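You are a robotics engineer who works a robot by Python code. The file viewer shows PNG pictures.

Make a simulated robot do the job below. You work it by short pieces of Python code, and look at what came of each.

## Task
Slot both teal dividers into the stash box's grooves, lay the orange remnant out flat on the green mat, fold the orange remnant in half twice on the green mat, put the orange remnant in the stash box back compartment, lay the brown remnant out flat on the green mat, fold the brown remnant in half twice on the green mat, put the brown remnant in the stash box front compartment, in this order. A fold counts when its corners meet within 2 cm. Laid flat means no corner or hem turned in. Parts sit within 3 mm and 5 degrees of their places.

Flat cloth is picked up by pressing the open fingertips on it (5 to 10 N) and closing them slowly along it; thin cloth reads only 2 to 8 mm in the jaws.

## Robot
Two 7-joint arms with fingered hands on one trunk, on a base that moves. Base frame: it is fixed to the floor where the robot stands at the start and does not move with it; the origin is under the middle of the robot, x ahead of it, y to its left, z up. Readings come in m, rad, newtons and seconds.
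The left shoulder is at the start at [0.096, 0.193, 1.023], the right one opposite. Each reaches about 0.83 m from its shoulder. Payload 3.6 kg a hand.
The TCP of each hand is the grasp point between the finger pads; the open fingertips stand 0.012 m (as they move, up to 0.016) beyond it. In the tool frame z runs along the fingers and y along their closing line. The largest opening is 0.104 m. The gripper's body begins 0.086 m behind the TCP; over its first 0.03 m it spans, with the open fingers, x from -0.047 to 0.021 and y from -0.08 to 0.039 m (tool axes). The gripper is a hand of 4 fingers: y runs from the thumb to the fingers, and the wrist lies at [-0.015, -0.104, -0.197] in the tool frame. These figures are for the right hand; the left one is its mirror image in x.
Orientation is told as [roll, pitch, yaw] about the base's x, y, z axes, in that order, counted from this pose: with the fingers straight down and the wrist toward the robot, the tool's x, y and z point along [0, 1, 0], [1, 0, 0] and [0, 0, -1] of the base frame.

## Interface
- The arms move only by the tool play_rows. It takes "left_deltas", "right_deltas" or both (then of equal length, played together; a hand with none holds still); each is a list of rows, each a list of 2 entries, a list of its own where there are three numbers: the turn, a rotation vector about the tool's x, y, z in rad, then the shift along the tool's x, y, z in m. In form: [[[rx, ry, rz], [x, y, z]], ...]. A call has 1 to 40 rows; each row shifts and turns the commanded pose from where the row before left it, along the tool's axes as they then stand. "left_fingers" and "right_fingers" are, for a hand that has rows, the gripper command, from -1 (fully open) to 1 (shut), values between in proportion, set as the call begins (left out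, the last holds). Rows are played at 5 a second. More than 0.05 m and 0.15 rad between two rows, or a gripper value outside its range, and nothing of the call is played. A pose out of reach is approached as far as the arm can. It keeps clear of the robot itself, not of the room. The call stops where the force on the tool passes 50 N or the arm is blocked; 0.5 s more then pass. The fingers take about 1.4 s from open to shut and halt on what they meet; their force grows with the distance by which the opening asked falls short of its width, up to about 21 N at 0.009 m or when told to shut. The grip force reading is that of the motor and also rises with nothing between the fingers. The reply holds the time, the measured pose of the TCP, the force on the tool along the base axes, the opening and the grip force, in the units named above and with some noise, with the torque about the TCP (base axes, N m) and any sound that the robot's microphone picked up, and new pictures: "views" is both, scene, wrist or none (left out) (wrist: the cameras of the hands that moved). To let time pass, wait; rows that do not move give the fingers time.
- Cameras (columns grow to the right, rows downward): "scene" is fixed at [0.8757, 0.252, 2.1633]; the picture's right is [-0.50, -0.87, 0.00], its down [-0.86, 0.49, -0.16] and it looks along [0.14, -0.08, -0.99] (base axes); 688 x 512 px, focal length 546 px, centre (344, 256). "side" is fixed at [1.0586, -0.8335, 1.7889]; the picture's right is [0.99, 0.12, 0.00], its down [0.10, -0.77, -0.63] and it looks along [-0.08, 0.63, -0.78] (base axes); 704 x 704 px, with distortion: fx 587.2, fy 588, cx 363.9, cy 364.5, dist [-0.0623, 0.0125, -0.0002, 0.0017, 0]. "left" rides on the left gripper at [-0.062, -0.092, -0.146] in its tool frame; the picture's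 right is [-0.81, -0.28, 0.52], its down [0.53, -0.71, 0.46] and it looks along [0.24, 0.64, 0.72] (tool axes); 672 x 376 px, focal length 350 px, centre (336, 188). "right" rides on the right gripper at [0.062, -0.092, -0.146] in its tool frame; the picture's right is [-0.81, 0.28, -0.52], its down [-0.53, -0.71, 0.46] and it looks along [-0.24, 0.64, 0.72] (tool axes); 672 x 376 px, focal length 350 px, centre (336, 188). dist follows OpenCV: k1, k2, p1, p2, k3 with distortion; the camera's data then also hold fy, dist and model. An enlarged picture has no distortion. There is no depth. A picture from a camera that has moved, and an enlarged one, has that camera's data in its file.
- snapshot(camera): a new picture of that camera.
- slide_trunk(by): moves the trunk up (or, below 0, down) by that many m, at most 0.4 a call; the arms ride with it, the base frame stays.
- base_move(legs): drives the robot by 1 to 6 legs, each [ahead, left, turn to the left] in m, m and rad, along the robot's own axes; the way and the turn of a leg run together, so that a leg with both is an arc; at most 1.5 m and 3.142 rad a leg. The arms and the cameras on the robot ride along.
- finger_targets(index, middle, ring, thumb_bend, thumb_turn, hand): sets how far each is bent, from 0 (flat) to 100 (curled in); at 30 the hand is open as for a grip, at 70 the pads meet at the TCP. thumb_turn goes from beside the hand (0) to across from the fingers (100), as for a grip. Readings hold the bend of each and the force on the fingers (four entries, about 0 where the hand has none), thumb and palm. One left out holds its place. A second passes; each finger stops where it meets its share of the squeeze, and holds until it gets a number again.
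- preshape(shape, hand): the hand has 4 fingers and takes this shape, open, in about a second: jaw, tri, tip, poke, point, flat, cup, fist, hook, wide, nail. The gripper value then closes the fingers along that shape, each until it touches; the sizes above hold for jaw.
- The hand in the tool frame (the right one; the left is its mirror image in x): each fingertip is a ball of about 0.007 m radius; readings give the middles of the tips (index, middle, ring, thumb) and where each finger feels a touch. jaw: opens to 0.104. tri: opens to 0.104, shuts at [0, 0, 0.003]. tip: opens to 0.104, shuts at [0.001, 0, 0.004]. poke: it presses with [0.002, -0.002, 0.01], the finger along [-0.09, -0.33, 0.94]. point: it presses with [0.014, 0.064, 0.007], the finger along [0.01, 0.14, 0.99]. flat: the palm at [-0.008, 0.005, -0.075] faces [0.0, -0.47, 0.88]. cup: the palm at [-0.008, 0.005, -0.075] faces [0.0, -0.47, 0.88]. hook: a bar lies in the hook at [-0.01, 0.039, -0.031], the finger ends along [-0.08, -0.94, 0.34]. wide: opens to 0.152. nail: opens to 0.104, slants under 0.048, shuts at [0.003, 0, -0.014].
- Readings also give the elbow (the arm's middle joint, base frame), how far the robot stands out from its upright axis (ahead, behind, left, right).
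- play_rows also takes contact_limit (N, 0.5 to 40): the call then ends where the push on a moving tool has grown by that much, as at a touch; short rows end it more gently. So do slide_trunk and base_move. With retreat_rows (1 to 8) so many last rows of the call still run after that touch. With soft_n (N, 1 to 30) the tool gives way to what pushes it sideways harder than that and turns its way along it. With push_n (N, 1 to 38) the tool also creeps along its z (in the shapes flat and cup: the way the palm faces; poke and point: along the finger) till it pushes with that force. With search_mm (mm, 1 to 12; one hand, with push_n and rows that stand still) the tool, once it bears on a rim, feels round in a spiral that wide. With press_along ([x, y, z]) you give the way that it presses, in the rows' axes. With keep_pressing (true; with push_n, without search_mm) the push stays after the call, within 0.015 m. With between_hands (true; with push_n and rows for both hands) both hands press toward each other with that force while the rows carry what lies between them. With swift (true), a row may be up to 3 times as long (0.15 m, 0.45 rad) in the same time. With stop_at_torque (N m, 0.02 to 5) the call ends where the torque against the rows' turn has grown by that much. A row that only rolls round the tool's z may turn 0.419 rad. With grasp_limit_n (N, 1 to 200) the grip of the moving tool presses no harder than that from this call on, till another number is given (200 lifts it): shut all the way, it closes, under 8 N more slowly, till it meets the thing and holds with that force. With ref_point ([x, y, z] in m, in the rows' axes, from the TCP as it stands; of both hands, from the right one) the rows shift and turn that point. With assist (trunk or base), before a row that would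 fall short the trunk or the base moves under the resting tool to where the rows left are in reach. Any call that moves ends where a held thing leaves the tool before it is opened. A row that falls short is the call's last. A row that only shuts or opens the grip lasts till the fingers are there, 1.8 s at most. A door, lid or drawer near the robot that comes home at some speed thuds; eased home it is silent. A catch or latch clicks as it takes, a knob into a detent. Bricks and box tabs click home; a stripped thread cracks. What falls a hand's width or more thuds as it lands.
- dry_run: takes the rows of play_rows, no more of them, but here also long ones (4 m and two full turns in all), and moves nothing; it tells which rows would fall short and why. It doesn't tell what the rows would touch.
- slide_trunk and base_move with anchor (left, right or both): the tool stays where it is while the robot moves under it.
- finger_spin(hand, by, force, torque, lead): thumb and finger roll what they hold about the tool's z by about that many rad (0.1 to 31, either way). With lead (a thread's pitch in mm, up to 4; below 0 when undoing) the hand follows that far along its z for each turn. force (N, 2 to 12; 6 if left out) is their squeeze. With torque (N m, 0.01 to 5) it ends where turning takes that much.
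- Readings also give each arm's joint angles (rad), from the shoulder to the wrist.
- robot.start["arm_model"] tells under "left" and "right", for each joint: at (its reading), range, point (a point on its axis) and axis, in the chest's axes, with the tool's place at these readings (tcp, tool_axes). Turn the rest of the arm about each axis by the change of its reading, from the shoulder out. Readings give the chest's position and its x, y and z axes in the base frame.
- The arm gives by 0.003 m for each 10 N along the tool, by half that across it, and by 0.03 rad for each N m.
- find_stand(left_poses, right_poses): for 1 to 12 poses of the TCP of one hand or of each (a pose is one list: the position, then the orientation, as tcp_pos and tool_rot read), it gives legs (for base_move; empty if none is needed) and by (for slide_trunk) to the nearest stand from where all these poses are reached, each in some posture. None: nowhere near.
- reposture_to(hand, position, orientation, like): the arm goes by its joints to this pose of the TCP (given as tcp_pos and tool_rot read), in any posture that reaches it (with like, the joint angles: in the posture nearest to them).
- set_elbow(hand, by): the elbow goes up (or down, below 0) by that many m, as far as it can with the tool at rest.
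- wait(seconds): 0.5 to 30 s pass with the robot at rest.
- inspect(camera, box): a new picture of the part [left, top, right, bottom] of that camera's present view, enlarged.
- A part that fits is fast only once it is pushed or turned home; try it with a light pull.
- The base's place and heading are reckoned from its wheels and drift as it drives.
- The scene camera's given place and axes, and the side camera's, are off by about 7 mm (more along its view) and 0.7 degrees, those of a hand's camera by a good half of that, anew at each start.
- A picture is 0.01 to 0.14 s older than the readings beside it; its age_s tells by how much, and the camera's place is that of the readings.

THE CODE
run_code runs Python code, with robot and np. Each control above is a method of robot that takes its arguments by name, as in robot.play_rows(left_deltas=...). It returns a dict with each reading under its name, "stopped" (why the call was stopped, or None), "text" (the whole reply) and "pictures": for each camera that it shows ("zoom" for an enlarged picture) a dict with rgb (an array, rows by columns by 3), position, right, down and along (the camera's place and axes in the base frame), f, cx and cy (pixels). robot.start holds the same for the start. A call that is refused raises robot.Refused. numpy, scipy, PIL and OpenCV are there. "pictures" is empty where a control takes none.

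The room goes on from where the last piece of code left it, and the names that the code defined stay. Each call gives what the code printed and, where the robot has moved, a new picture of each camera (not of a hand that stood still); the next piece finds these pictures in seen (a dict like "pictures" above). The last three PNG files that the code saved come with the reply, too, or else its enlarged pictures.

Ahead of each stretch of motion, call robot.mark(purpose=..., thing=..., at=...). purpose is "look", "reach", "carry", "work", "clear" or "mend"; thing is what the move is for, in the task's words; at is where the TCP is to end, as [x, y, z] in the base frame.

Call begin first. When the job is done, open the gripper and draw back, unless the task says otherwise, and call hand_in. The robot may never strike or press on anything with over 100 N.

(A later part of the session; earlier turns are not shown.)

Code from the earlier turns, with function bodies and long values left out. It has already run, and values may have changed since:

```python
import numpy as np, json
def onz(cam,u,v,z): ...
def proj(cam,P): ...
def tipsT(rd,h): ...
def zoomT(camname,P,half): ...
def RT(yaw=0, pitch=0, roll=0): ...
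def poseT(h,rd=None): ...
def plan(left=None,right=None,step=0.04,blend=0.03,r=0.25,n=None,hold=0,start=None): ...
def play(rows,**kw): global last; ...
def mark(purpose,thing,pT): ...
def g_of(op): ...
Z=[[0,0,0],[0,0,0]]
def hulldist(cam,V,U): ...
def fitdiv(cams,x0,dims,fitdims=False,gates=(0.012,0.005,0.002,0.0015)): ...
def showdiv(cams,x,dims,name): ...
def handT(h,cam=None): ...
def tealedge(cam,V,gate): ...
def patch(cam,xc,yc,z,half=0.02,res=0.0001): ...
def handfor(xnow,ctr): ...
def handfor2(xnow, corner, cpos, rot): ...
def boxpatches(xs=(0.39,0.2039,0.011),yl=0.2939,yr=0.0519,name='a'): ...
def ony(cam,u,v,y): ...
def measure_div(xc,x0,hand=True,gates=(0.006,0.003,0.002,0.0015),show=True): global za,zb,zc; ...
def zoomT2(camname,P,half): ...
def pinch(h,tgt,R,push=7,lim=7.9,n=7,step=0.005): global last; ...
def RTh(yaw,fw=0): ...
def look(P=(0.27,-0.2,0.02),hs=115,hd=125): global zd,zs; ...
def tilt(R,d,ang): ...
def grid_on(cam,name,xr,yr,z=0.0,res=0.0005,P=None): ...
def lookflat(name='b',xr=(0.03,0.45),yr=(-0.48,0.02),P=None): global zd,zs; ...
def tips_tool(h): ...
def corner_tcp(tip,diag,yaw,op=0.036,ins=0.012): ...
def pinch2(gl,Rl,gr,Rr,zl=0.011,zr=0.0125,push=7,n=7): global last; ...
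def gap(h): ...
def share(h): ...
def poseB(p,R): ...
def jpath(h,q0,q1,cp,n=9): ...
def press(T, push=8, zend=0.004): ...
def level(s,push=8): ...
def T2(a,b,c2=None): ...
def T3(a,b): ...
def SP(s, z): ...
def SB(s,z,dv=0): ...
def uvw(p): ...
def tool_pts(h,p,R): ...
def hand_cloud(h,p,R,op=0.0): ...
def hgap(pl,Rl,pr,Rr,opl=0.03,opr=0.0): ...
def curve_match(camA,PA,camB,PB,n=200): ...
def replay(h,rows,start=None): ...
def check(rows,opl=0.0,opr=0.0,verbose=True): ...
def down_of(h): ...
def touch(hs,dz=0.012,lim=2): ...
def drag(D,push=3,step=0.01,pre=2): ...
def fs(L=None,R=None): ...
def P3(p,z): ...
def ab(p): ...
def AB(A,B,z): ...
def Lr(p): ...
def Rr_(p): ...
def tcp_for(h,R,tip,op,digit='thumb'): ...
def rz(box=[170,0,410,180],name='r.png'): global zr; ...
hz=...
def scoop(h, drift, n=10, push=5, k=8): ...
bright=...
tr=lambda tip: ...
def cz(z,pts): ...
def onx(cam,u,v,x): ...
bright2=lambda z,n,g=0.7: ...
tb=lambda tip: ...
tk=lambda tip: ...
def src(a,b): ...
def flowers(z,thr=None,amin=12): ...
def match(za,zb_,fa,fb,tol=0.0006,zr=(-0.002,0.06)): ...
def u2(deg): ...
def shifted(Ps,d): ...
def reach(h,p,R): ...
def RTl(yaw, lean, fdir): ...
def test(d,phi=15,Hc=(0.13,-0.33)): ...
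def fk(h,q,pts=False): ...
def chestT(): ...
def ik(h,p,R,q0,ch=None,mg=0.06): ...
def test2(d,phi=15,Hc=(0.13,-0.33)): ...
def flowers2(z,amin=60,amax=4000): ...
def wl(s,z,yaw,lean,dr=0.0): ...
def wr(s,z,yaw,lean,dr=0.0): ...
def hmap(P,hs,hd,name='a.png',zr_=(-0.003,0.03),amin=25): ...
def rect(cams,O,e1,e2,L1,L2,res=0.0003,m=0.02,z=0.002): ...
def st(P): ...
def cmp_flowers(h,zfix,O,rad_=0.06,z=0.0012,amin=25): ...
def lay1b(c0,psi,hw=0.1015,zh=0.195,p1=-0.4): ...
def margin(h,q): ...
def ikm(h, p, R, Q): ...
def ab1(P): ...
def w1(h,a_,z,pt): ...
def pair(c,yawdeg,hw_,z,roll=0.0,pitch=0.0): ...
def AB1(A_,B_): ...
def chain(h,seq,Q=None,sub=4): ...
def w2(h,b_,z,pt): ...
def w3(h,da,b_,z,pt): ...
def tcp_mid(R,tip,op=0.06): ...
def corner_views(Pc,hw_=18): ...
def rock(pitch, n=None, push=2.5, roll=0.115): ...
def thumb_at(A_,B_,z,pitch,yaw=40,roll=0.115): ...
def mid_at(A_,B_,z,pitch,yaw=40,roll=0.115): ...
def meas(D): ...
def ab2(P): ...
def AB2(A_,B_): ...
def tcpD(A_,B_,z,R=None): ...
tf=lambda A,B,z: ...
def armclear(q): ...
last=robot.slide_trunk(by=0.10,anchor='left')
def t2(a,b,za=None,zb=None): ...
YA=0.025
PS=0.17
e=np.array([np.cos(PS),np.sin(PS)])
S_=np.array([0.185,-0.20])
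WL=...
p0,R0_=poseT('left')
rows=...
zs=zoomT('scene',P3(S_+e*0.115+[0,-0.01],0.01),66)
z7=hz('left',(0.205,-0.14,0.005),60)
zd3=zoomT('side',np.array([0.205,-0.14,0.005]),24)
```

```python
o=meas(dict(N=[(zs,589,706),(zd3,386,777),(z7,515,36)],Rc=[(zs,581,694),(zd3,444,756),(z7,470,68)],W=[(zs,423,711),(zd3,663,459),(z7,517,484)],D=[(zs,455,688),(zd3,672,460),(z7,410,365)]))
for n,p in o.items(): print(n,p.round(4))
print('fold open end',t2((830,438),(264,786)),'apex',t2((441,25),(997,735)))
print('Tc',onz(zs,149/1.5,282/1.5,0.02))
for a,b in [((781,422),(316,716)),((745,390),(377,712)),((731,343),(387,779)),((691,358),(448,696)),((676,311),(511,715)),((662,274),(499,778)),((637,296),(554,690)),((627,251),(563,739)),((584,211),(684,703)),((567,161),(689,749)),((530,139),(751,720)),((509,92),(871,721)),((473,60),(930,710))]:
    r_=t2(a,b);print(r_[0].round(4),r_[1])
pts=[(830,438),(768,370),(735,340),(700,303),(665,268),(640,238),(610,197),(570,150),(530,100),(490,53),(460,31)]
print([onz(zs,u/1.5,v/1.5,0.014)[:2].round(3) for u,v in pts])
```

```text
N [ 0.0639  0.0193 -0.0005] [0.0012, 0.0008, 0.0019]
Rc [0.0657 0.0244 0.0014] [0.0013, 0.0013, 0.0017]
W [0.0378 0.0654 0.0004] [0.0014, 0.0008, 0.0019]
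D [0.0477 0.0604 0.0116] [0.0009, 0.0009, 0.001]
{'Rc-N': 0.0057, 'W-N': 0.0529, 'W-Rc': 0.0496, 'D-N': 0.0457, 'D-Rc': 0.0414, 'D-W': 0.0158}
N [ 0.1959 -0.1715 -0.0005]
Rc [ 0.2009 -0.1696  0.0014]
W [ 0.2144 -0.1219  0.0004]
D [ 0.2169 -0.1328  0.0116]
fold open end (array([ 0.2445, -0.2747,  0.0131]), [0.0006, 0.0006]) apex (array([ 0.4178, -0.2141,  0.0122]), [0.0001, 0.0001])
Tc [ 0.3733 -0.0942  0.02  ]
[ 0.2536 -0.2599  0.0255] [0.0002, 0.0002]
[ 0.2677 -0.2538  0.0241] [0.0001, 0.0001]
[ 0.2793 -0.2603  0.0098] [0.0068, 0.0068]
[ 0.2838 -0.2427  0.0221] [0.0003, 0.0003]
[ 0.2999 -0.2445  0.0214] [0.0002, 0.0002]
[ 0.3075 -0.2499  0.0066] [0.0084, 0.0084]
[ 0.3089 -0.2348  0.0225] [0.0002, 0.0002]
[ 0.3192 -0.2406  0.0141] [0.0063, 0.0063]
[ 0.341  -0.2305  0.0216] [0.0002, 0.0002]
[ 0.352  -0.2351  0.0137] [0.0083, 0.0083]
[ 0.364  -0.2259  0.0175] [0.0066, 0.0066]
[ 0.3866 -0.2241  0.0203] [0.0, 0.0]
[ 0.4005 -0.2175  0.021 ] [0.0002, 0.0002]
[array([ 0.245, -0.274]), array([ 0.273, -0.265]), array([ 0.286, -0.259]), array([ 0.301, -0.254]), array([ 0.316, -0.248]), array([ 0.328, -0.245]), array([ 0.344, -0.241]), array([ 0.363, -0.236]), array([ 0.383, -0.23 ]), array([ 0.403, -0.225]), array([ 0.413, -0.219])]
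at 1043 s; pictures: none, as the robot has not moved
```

```python
a3=u2(18.5);b3=u2(108.5);F3=np.array([0.3325,-0.2435])
AB3=lambda A,B:F3+a3*A+b3*B
ab3=lambda P:np.round([(np.array(P)[:2]-F3)@a3,(np.array(P)[:2]-F3)@b3,P[2]],4)
Y3=np.radians(18.5-90);Rs=RT(Y3,-0.04)
G=AB3(0.0,0.0125)
mark('mend','brown remnant',P3(G,0.013))
rows=plan(left=[(P3(AB3(0,0.03),0.07),Rs),(P3(G,0.042),Rs)],step=0.035,blend=0.015)
if check(rows,0.04,0.02):
    play(rows);print(np.array([ab3(p) for p in tipsT(last,'left')]))
    zl=hz('left',P3(AB3(0,0.0),0.02),120);bright(zl,'l.png',0.6)
    zd=zoomT('side',P3(AB3(0,0.02),0.02),45);bright2(zd,'a.png',0.65)
```

```text
rows 8 min gap 0.276 at 7 dist [0.379 0.482] | every row is in reach
left T [ 0.3281 -0.2312  0.0414] rpy [-0.005  0.04  -1.246] F [-0.8  0.2  0.2] M [0.0, -0.01, 0.03] open 0.0409 grip 0.1 ff [0.1, 0.0, 0.0, 0.0, 0.1, 0.1] elbow [0.07 0.   0.32] q [ 1.75  0.18 -1.71  0.79  2.   -0.83 -0.85]
  > left joints allow a turn about the tool's z of: [0.175, -0.349]
  > stops so far: 1, the hardest at 63 N
[[-0.0065 -0.0138  0.0366]
 [ 0.0105 -0.0142  0.0359]
 [ 0.0259 -0.0145  0.0409]
 [ 0.0003  0.0413  0.0392]]
at 1045 s; pictures: scene, left, side, l.png, a.png
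```

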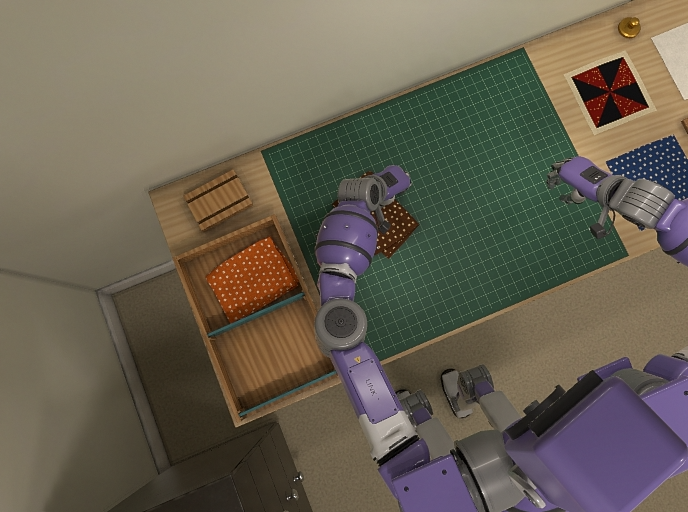

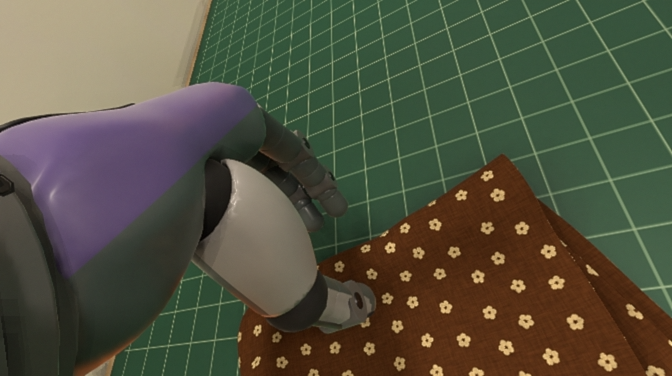

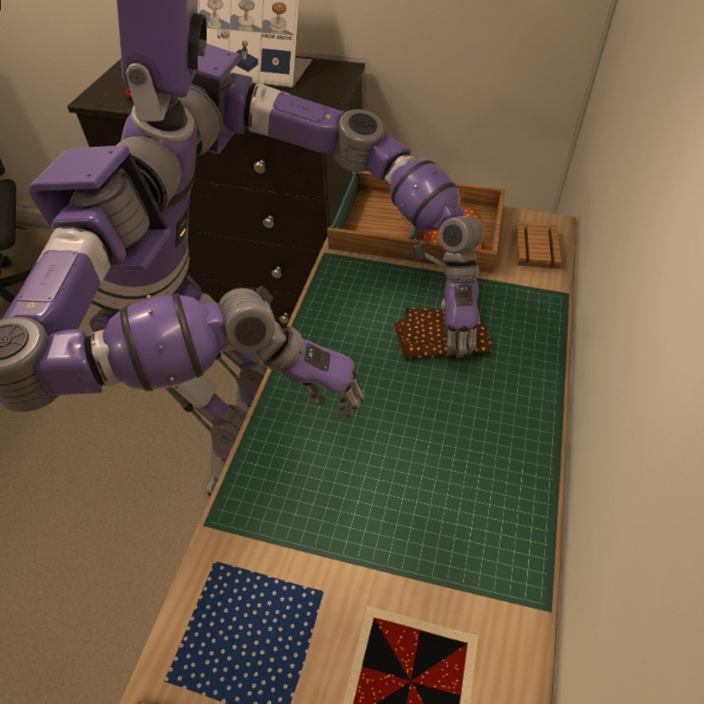

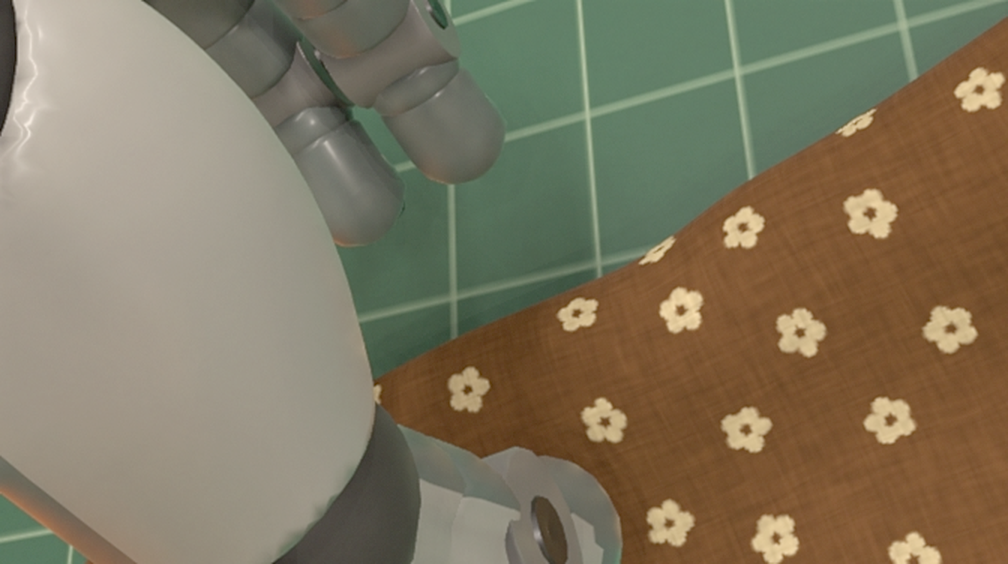

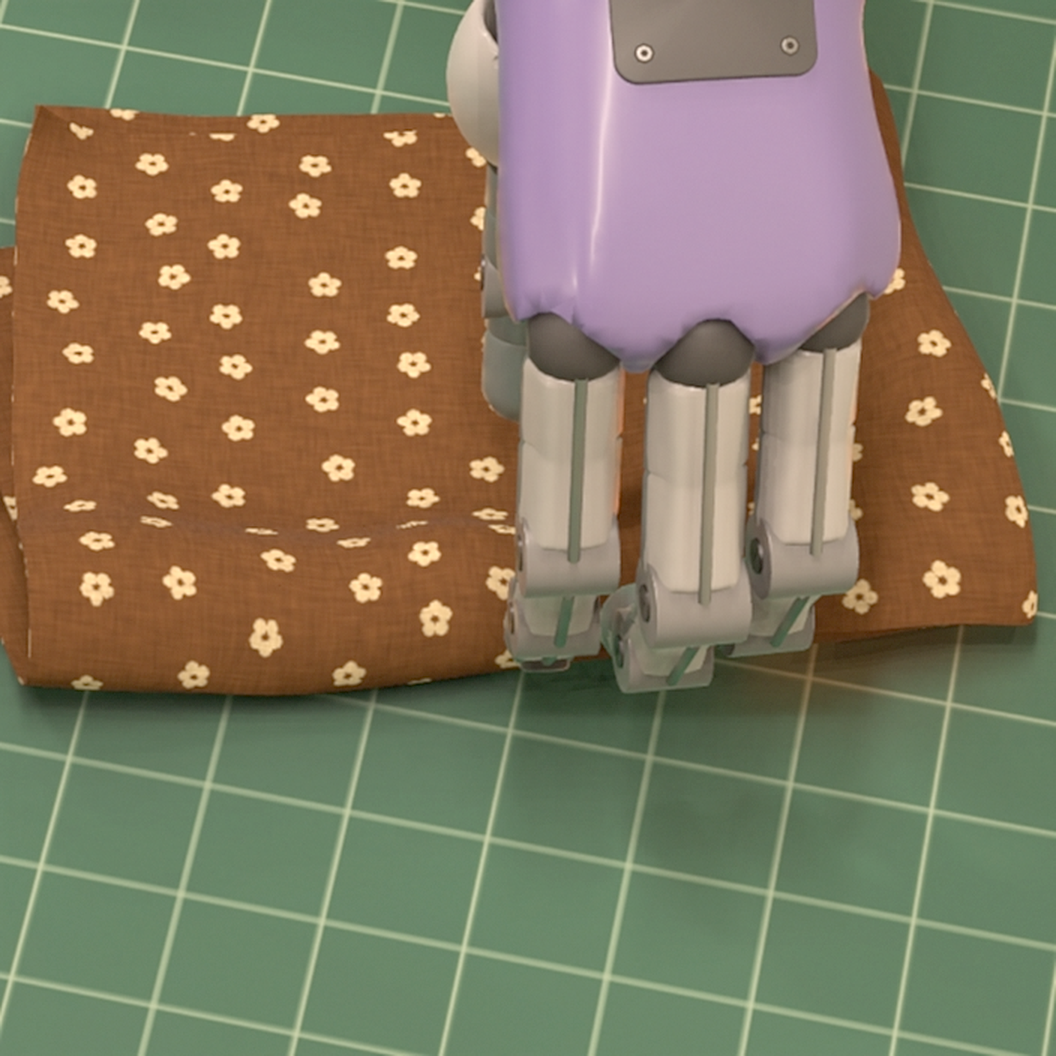

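```python
if check(plan(left=[(P3(G,0.008),Rs)],step=0.01,r=0),0.04,0.02):
    play(plan(left=[(P3(G,0.024),Rs)],step=0.015))
    if not last['stopped']:
        s=press({'left':(G,Rs)},push=5)
        print(np.array([ab3(p) for p in tipsT(last,'left')]))
        zl=hz('left',P3(AB3(0,0.0),0.01),120);bright(zl,'l.png',0.6)
        zd=zoomT('side',P3(AB3(0,0.02),0.02),45);bright2(zd,'a.png',0.65)
```

```text
rows 4 min gap 0.279 at 0 dist [0.382 0.394] | every row is in reach
left T [ 0.3296 -0.2322  0.0253] rpy [ 0.009  0.04  -1.246] F [-0.2 -0.3  0.2] M [-0.03, 0.0, -0.02] open 0.0409 grip 0.2 ff [0.0, 0.0, 0.0, 0.0, 0.0, 0.0] elbow [0.07 0.   0.31] q [ 1.72  0.16 -1.7   0.76  1.98 -0.81 -0.88]
  > left joints allow a turn about the tool's z of: [0.175, -0.175]
  > stops so far: 1, the hardest at 63 N
STOPPED: stopped in row 5 (left hand): the force on the tool changed by as much as was asked; the commanded pose now lies on the row's line, as far along as the tool got
left T [ 0.3278 -0.2326  0.0127] rpy [-0.004  0.041 -1.246] F [ 0.2 -0.8  1.5] M [0.01, -0.04, -0.03] open 0.0407 grip 0.1 ff [0.1, 0.1, 0.0, 0.0, 0.0, 0.0] elbow [ 0.07 -0.01  0.31] q [ 1.68  0.13 -1.68  0.7   1.99 -0.82 -0.92]
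  > left joints allow a turn about the tool's z of: [0.175, -0.175]
  > stops so far: 1, the hardest at 63 N
  > stopped in row 5 (left hand): the force on the tool changed by as much as was asked; the commanded pose now lies on the row's line, as far along as the tool got
left T [ 0.3281 -0.2328  0.0123] rpy [-0.004  0.041 -1.245] F [-0.9  0.1  3.9] M [0.12, 0.0, 0.0] open 0.0407 grip 0.1 ff [1.0, 0.0, 0.0, 0.0, 0.0, 0.0] elbow [ 0.07 -0.01  0.31] q [ 1.68  0.13 -1.67  0.69  1.99 -0.82 -0.92]
  > left_touch: [[-0.009, 0.0283, 0.0116], -, -, -]
  > left joints allow a turn about the tool's z of: [0.175, -0.175]
  > stops so far: 1, the hardest at 63 N
{'left': (-0.0302, 3.9)}
[[-0.007  -0.0153  0.0076]
 [ 0.01   -0.0157  0.0069]
 [ 0.0254 -0.016   0.0118]
 [-0.0002  0.0398  0.0102]]
at 1048 s; pictures: scene, left, side, l.png, a.png
```

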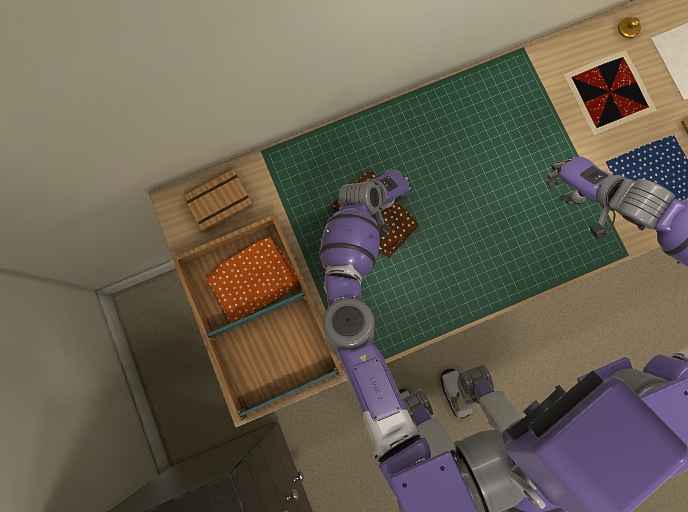

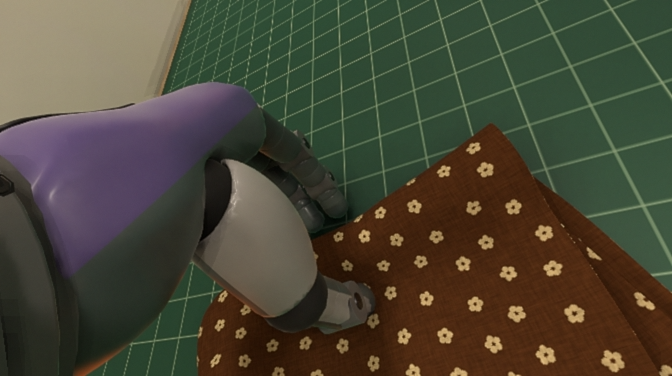

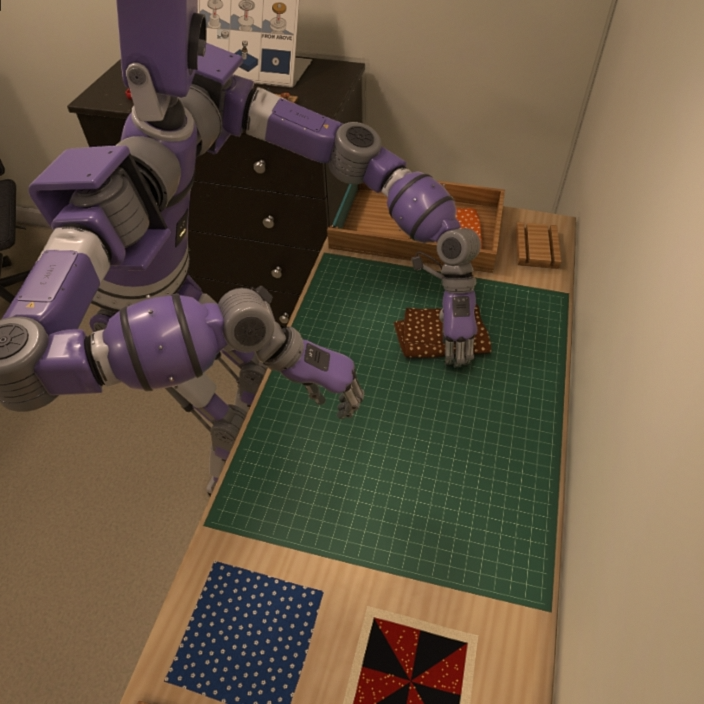

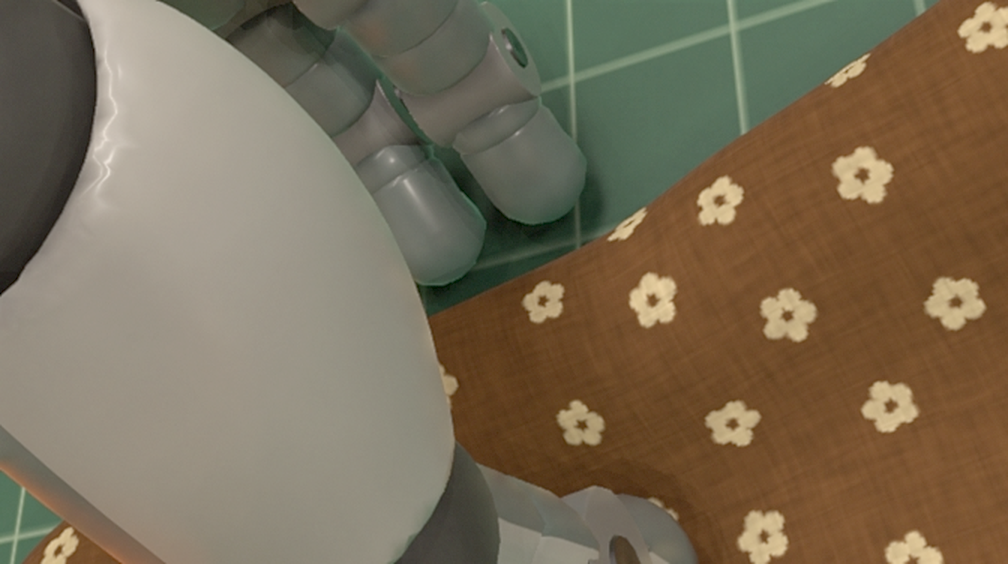

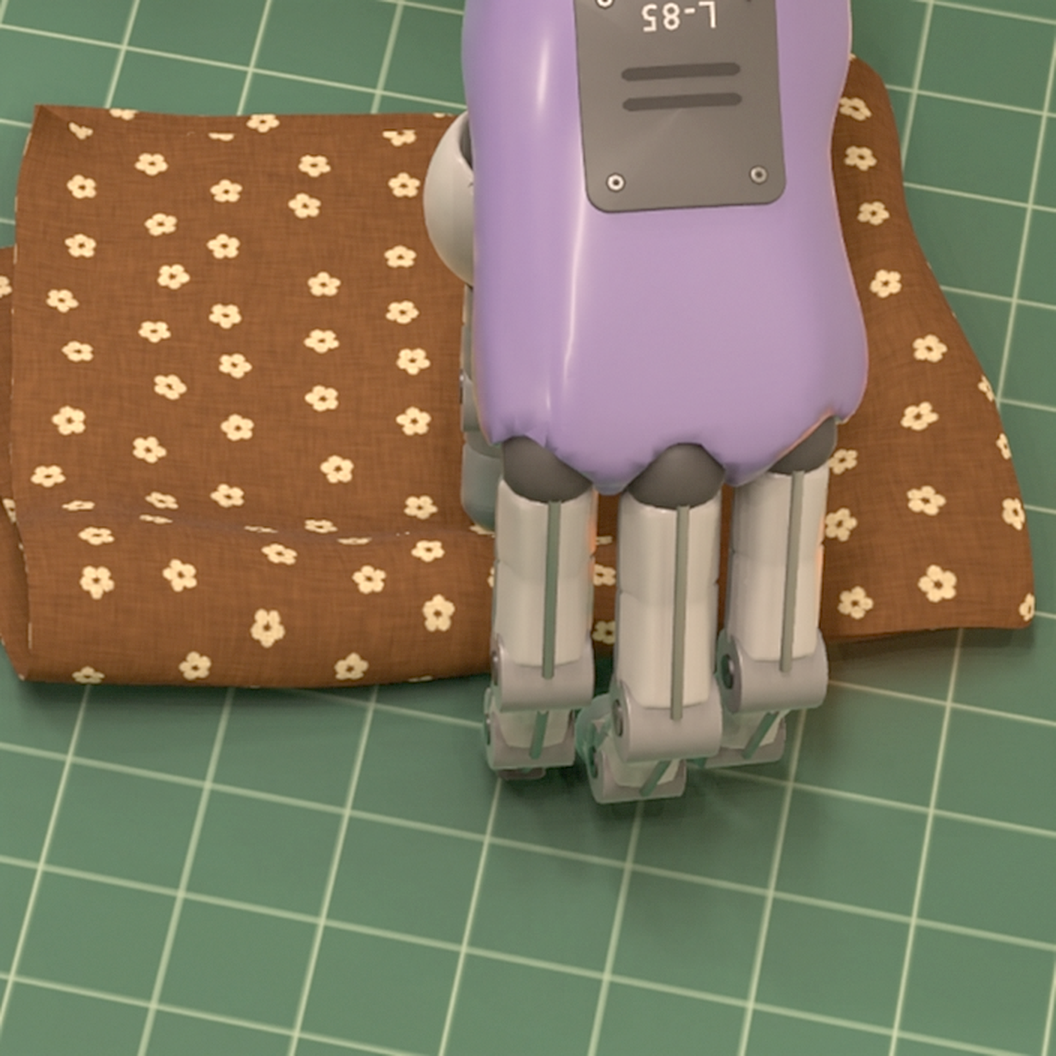

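```python
s=level({'left':(-0.014,4)},5)
scoop('left',-0.018)
print(last['stopped'])
play({'left_deltas':[Z]*4},push_n=4,grasp_limit_n=14,left_fingers=1);print(gap('left'))
print(np.array([ab3(p) for p in tipsT(last,'left')]))
zl=hz('left',P3(AB3(-0.01,0.03),0.015),130);bright(zl,'l.png',0.6)
zd=zoomT('side',P3(AB3(-0.01,0.05),0.02),55);bright2(zd,'a.png',0.65)
```

```text
left T [ 0.3282 -0.2331  0.0137] rpy [ 0.003  0.042 -1.245] F [-0.7 -0.1  5.3] M [-0.12, 0.03, 0.04] open 0.0389 grip 0.0 ff [4.8, 0.1, 0.0, 0.1, 0.0, 0.0] elbow [ 0.07 -0.01  0.31] q [ 1.68  0.13 -1.68  0.7   1.98 -0.82 -0.92]
  > left_touch: [[-0.0102, 0.0277, 0.0122], -, -, -]
  > left joints allow a turn about the tool's z of: [0.175, -0.175]
  > stops so far: 1, the hardest at 63 N
{'left': (0.0211, 5.3)}
left T [ 0.3234 -0.2176  0.0132] rpy [ 0.005  0.043 -1.245] F [ 0.  -1.7  4.5] M [0.01, -0.06, 0.01] open 0.0002 grip 7.8 ff [0.0, 0.0, 0.0, 0.1, 0.0, 0.0] elbow [0.07 0.01 0.31] q [ 1.69  0.2  -1.68  0.8   1.96 -0.8  -0.88]
  > left joints allow a turn about the tool's z of: [0.175, -0.175]
  > stops so far: 1, the hardest at 63 N
gap 0.0157
[[ 0.3194 -0.224   0.0081]
 [ 0.3347 -0.2176  0.0095]
 [ 0.3499 -0.2083  0.013 ]
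 [ 0.3208 -0.2065  0.0113]]
None
left T [ 0.3238 -0.2162  0.0138] rpy [ 0.001  0.048 -1.247] F [-0.9 -1.8  4.2] M [-0.01, -0.06, -0.01] open 0.0002 grip 13.7 ff [0.0, 0.1, 0.1, 0.0, 0.1, 0.1] elbow [0.06 0.01 0.31] q [ 1.69  0.2  -1.68  0.78  1.96 -0.81 -0.89]
  > left joints allow a turn about the tool's z of: [0.175, -0.175]
  > stops so far: 1, the hardest at 63 N
0.0151
[[-0.0029  0.0239  0.0085]
 [ 0.0114  0.026   0.0102]
 [ 0.0284  0.0291  0.0135]
 [ 0.0011  0.0399  0.0112]]
at 1053 s; pictures: scene, left, side, l.png, a.png
```

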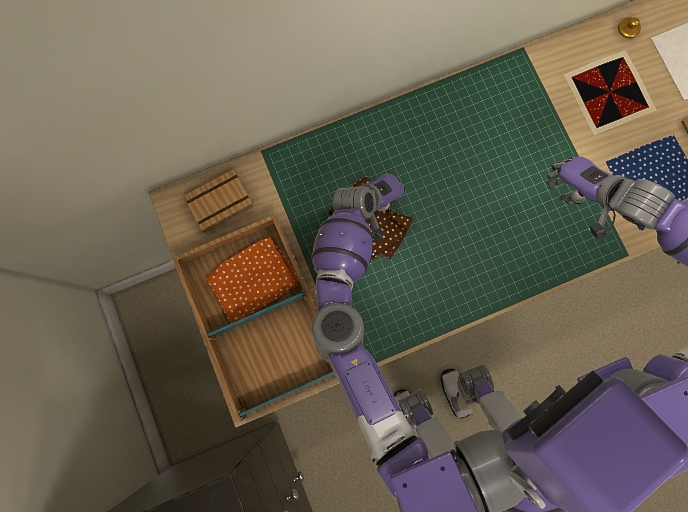

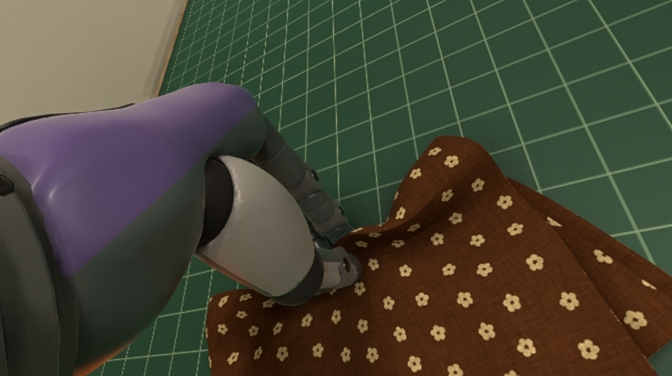

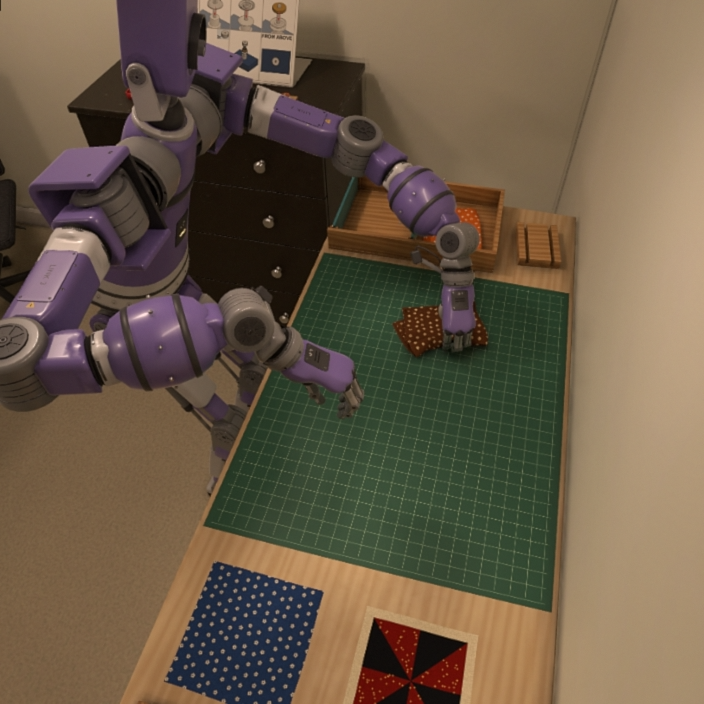

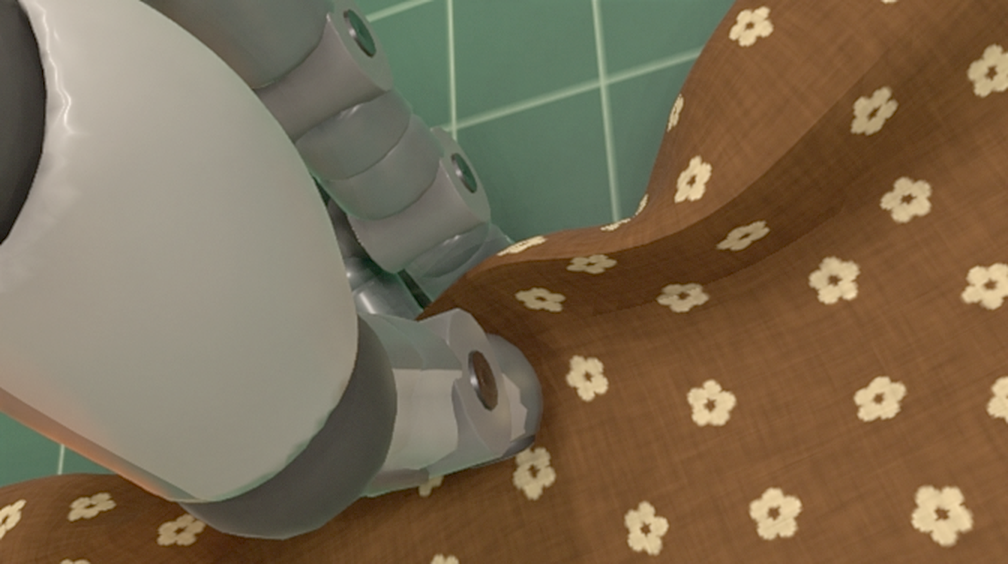

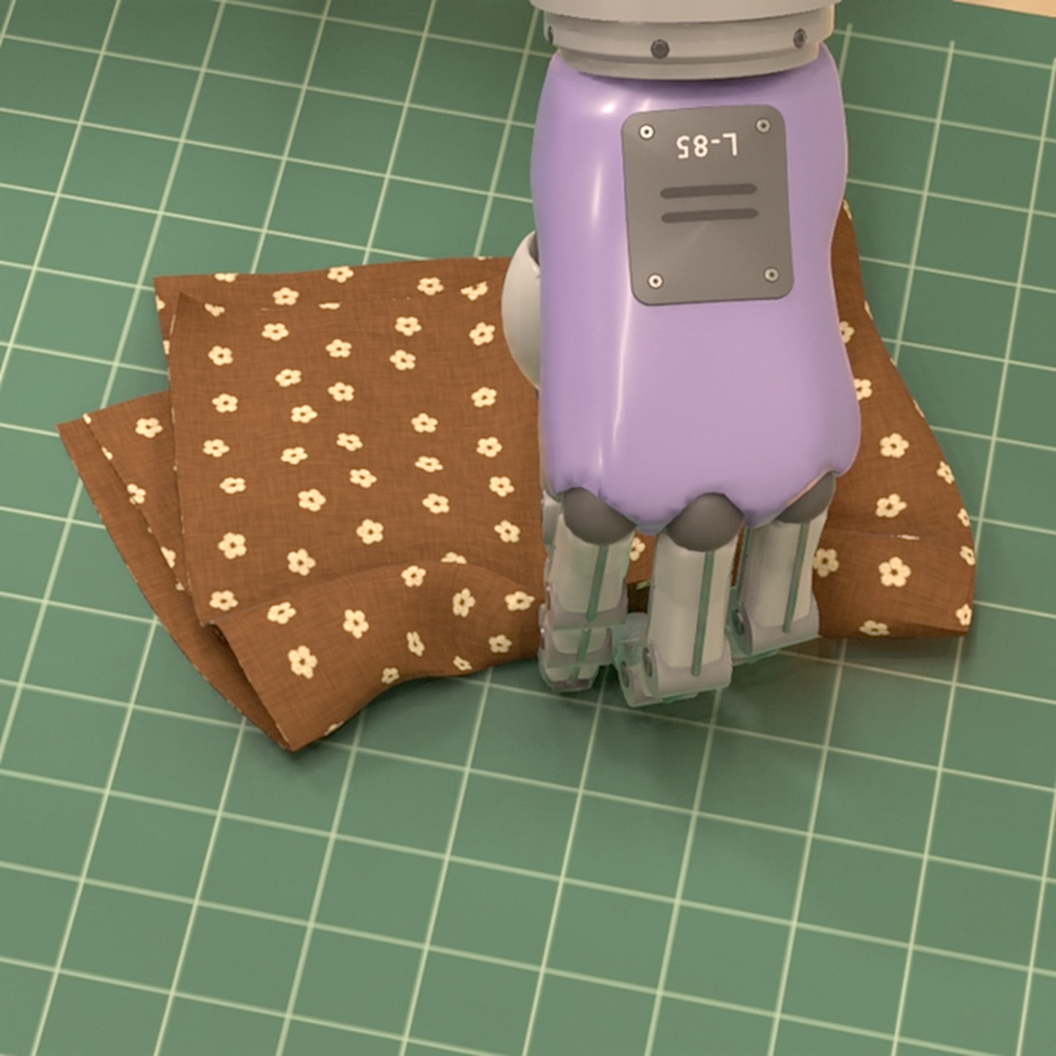

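```python
WB=[(P3(AB3(0,0.034),0.05),Rs),(P3(AB3(-0.005,0.06),0.12),RT(Y3,0)),(P3(AB3(-0.01,0.08),0.175),RT(Y3+0.05,0)),((0.22,-0.11,0.195),RT(-0.5,0)),((0.17,-0.08,0.2),RT(YA,0))]
for s_,c in zip(WB,chain('left',WB)): print(np.round(s_[0],3),c,armclear(c[0])[:2])
rows=plan(left=WB,step=0.028,blend=0.02,hold=2)
mark('carry','brown remnant',(0.132,0.167,0.03))
if check(rows,0,0.02):
    play(rows);print(last['stopped'],gap('left'))
    zd=zoomT('side',np.array([0.17,-0.08,0.13]),55);bright2(zd,'a.png',0.6)
    zs=zoomT('scene',np.array([0.17,-0.08,0.12]),60);bright2(zs,'b.png',0.7)
    zl=handT('left');bright(zl,'l.png',0.6)
```

```text
[ 0.322 -0.211  0.05 ] (array([ 1.76,  0.27, -1.69,  0.91,  1.95, -0.83, -0.81]), np.float64(0.0), np.float64(0.26), 4) ('cam along 0.026 radial 0.090', array([0.07 , 0.034, 0.331]))
[ 0.309 -0.188  0.12 ] (array([ 1.88,  0.44, -1.68,  1.18,  1.95, -0.85, -0.69]), np.float64(0.0), np.float64(0.44), 4) ('cam along 0.024 radial 0.090', array([0.062, 0.085, 0.369]))
[ 0.298 -0.171  0.175] (array([ 1.99,  0.54, -1.69,  1.33,  1.93, -0.88, -0.54]), np.float64(0.0), np.float64(0.67), 4) ('cam along 0.021 radial 0.091', array([0.052, 0.114, 0.401]))
[ 0.22  -0.11   0.195] (array([ 2.16,  0.87, -1.82,  2.03,  1.17, -0.93,  0.82]), np.float64(0.0), np.float64(0.49), 4) ('cam along -0.057 radial 0.074', array([-0.011,  0.199,  0.434]))
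[ 0.17 -0.08  0.2 ] (array([ 2.17,  0.91, -1.81,  2.3 ,  0.96, -1.35,  1.51]), np.float64(0.0), np.float64(0.22), 4) ('cam along -0.084 radial 0.041', array([-0.02 ,  0.208,  0.435]))
rows 28 min gap 0.29 at 3 dist [0.385 0.458] | every row is in reach
left T [ 0.1713 -0.0794  0.1986] rpy [-0.002  0.001  0.022] F [ 0.7 -0.4  0.5] M [0.0, 0.01, -0.01] open 0.0002 grip 14.5 ff [0.1, 0.0, 0.0, 0.0, 0.0, 0.0] elbow [-0.02  0.21  0.45] q [ 2.26  0.9  -1.92  2.3   0.96 -1.29  1.55]
  > left joints allow a turn about the tool's z of: [4.014, -1.745]
  > stops so far: 1, the hardest at 63 N
None 0.0155
at 1059 s; pictures: scene, left, side, a.png, b.png, l.png
```

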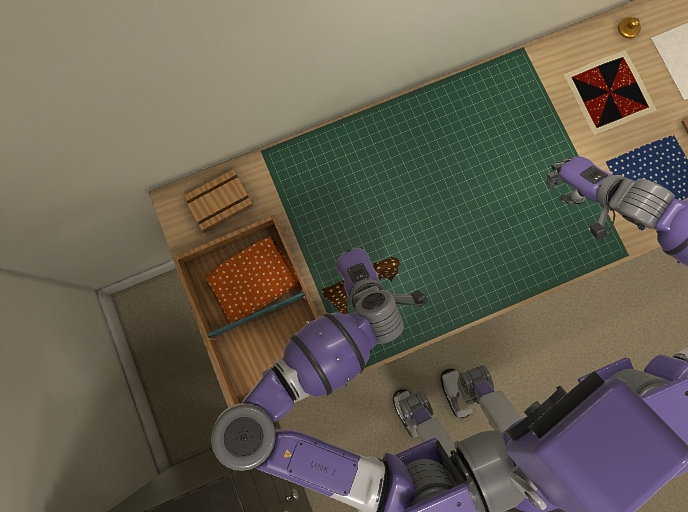

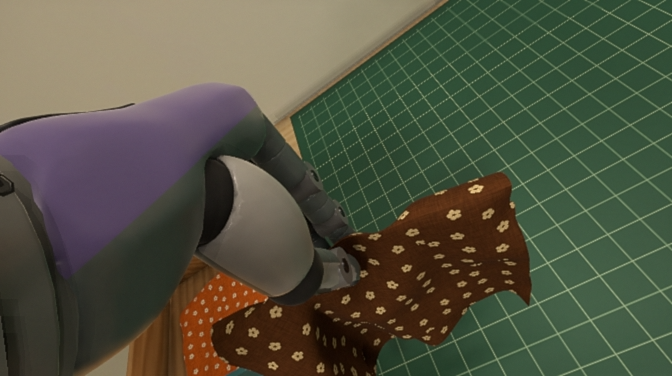

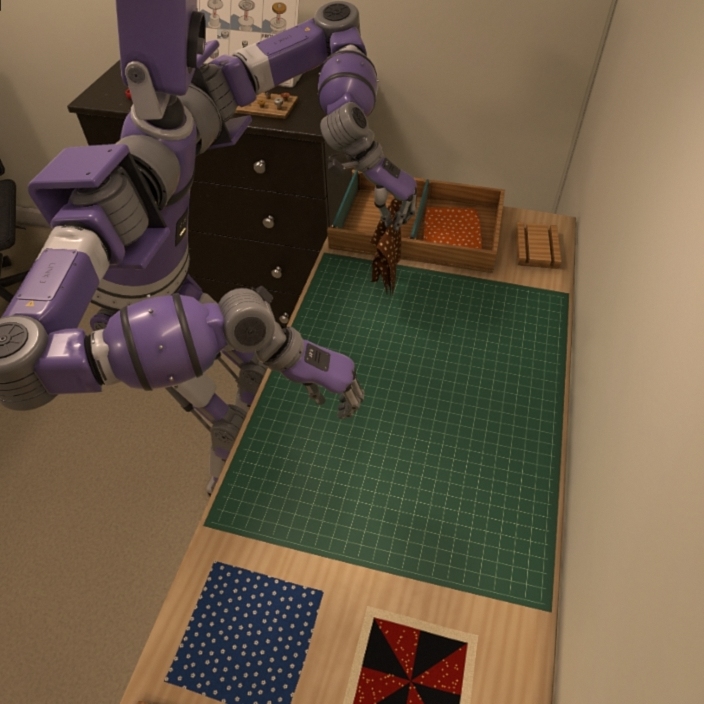

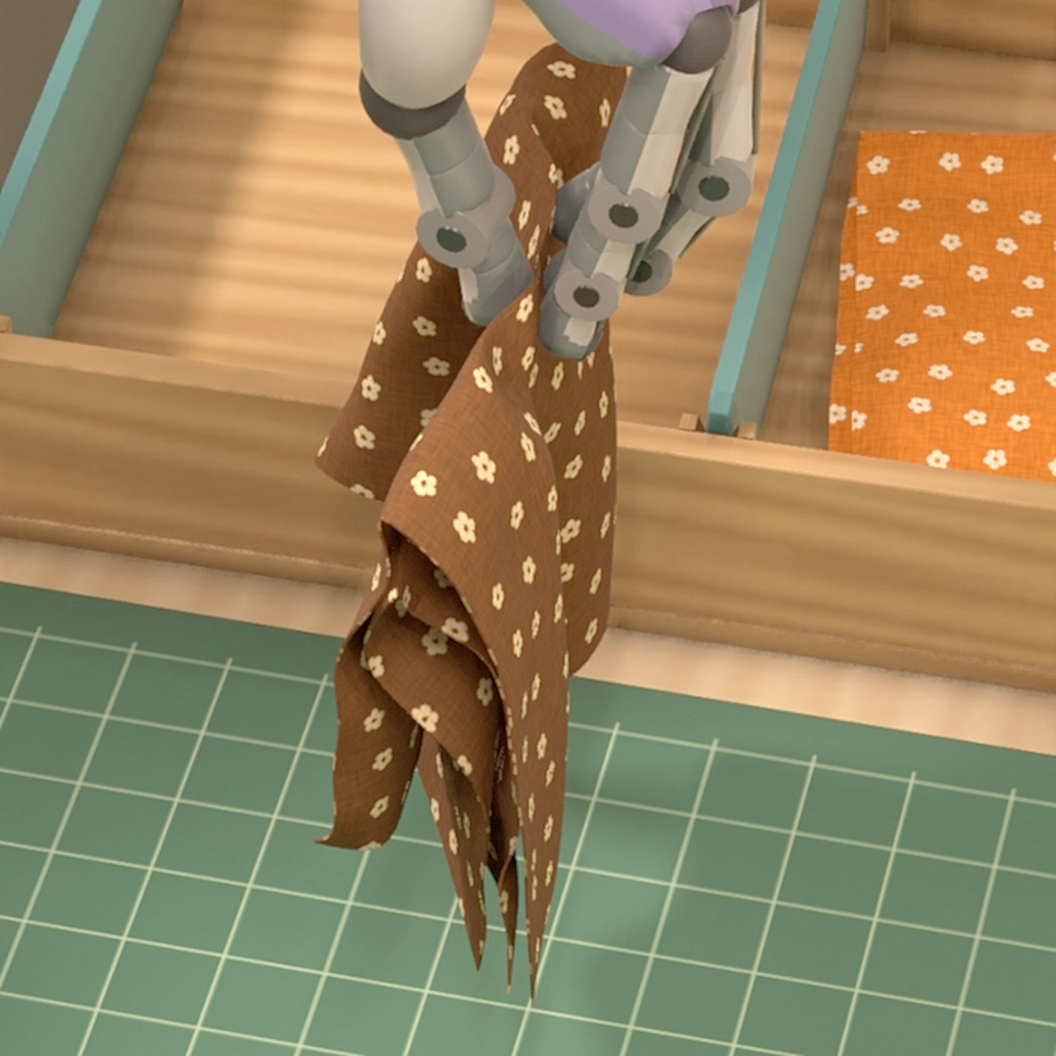

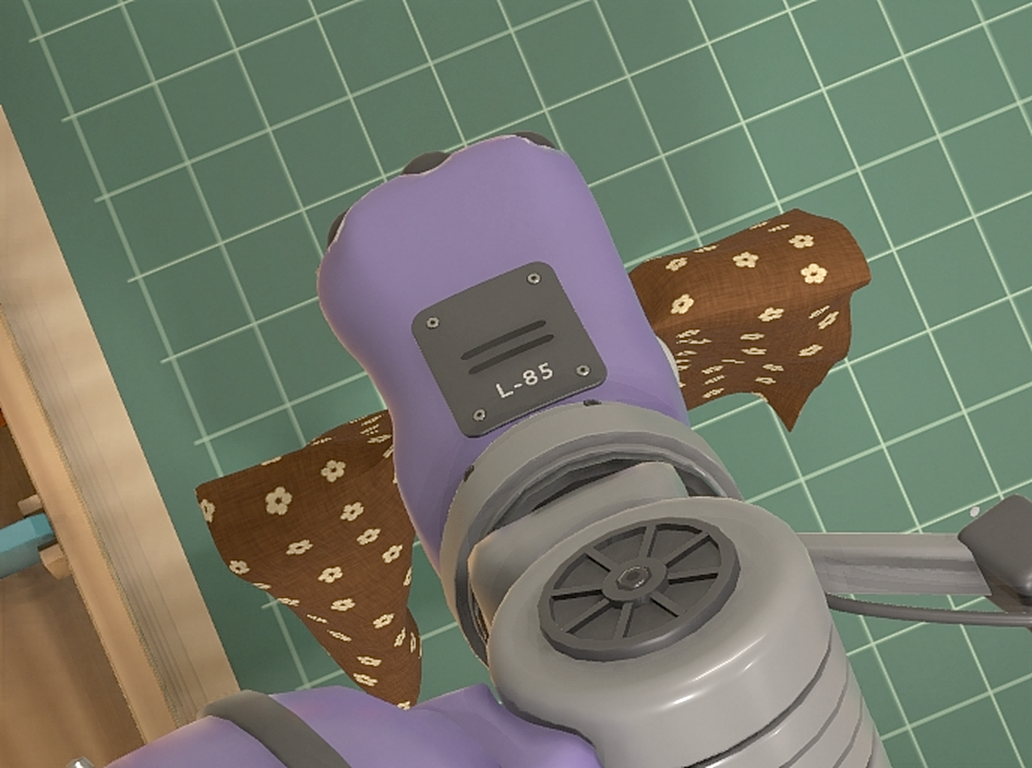

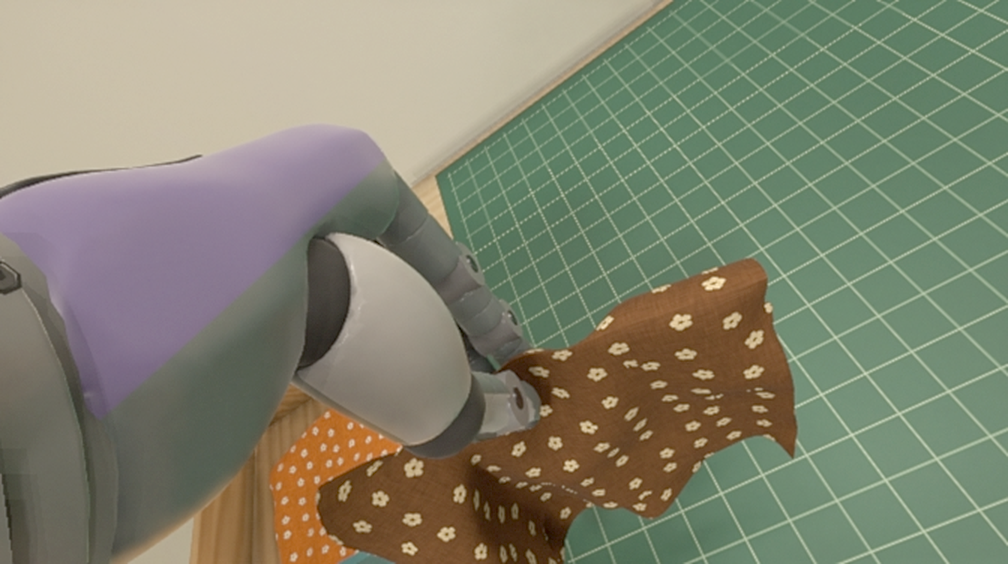

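```python
o=meas(dict(D=[(zs,792,431),(zd,317,842),(zl,793,457)],top=[(zs,870,275),(zd,383,522),(zl,765,270)],Tc=[(zd,316,461),(zs,415,708)]))
for n,p in o.items(): print(n,p.round(4))
for nm,(u,v) in dict(W=(478,970),Rc=(510,992),N=(533,1003)).items():
    print(nm,[onz(zd,u/1.5,v/1.5,z).round(3) for z in (0.02,0.035,0.05,0.065)])
zd2=zoomT('side',np.array([0.165,-0.15,0.11]),30);bright2(zd2,'a.png',0.5)
cr=handT('right');print(cr['position'],proj(cr,np.array([0.17,-0.15,0.05])))
```

```text
D [ 0.0046 -0.0103  0.0858] [0.0002, 0.0006, 0.0005]
top [ 0.0322 -0.0076  0.1997] [0.0006, 0.0004, 0.0006]
Tc [-0.1078  0.0452  0.092 ] [0.0, 0.0]
{'top-D': 0.1172, 'Tc-D': 0.1255, 'Tc-top': 0.1844}
D [ 0.1351 -0.1451  0.0858]
top [ 0.1549 -0.1646  0.1997]
Tc [ 0.1053 -0.0234  0.092 ]
W [array([ 0.167, -0.111,  0.02 ]), array([ 0.17 , -0.126,  0.035]), array([ 0.173, -0.141,  0.05 ]), array([ 0.176, -0.155,  0.065])]
Rc [array([ 0.176, -0.116,  0.02 ]), array([ 0.179, -0.131,  0.035]), array([ 0.182, -0.146,  0.05 ]), array([ 0.185, -0.161,  0.065])]
N [array([ 0.182, -0.119,  0.02 ]), array([ 0.185, -0.133,  0.035]), array([ 0.188, -0.148,  0.05 ]), array([ 0.19 , -0.163,  0.065])]
[ 0.0632 -0.4889  0.3434] [[-183.2525  -27.6042]]
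at 1059 s; pictures: a.png
```

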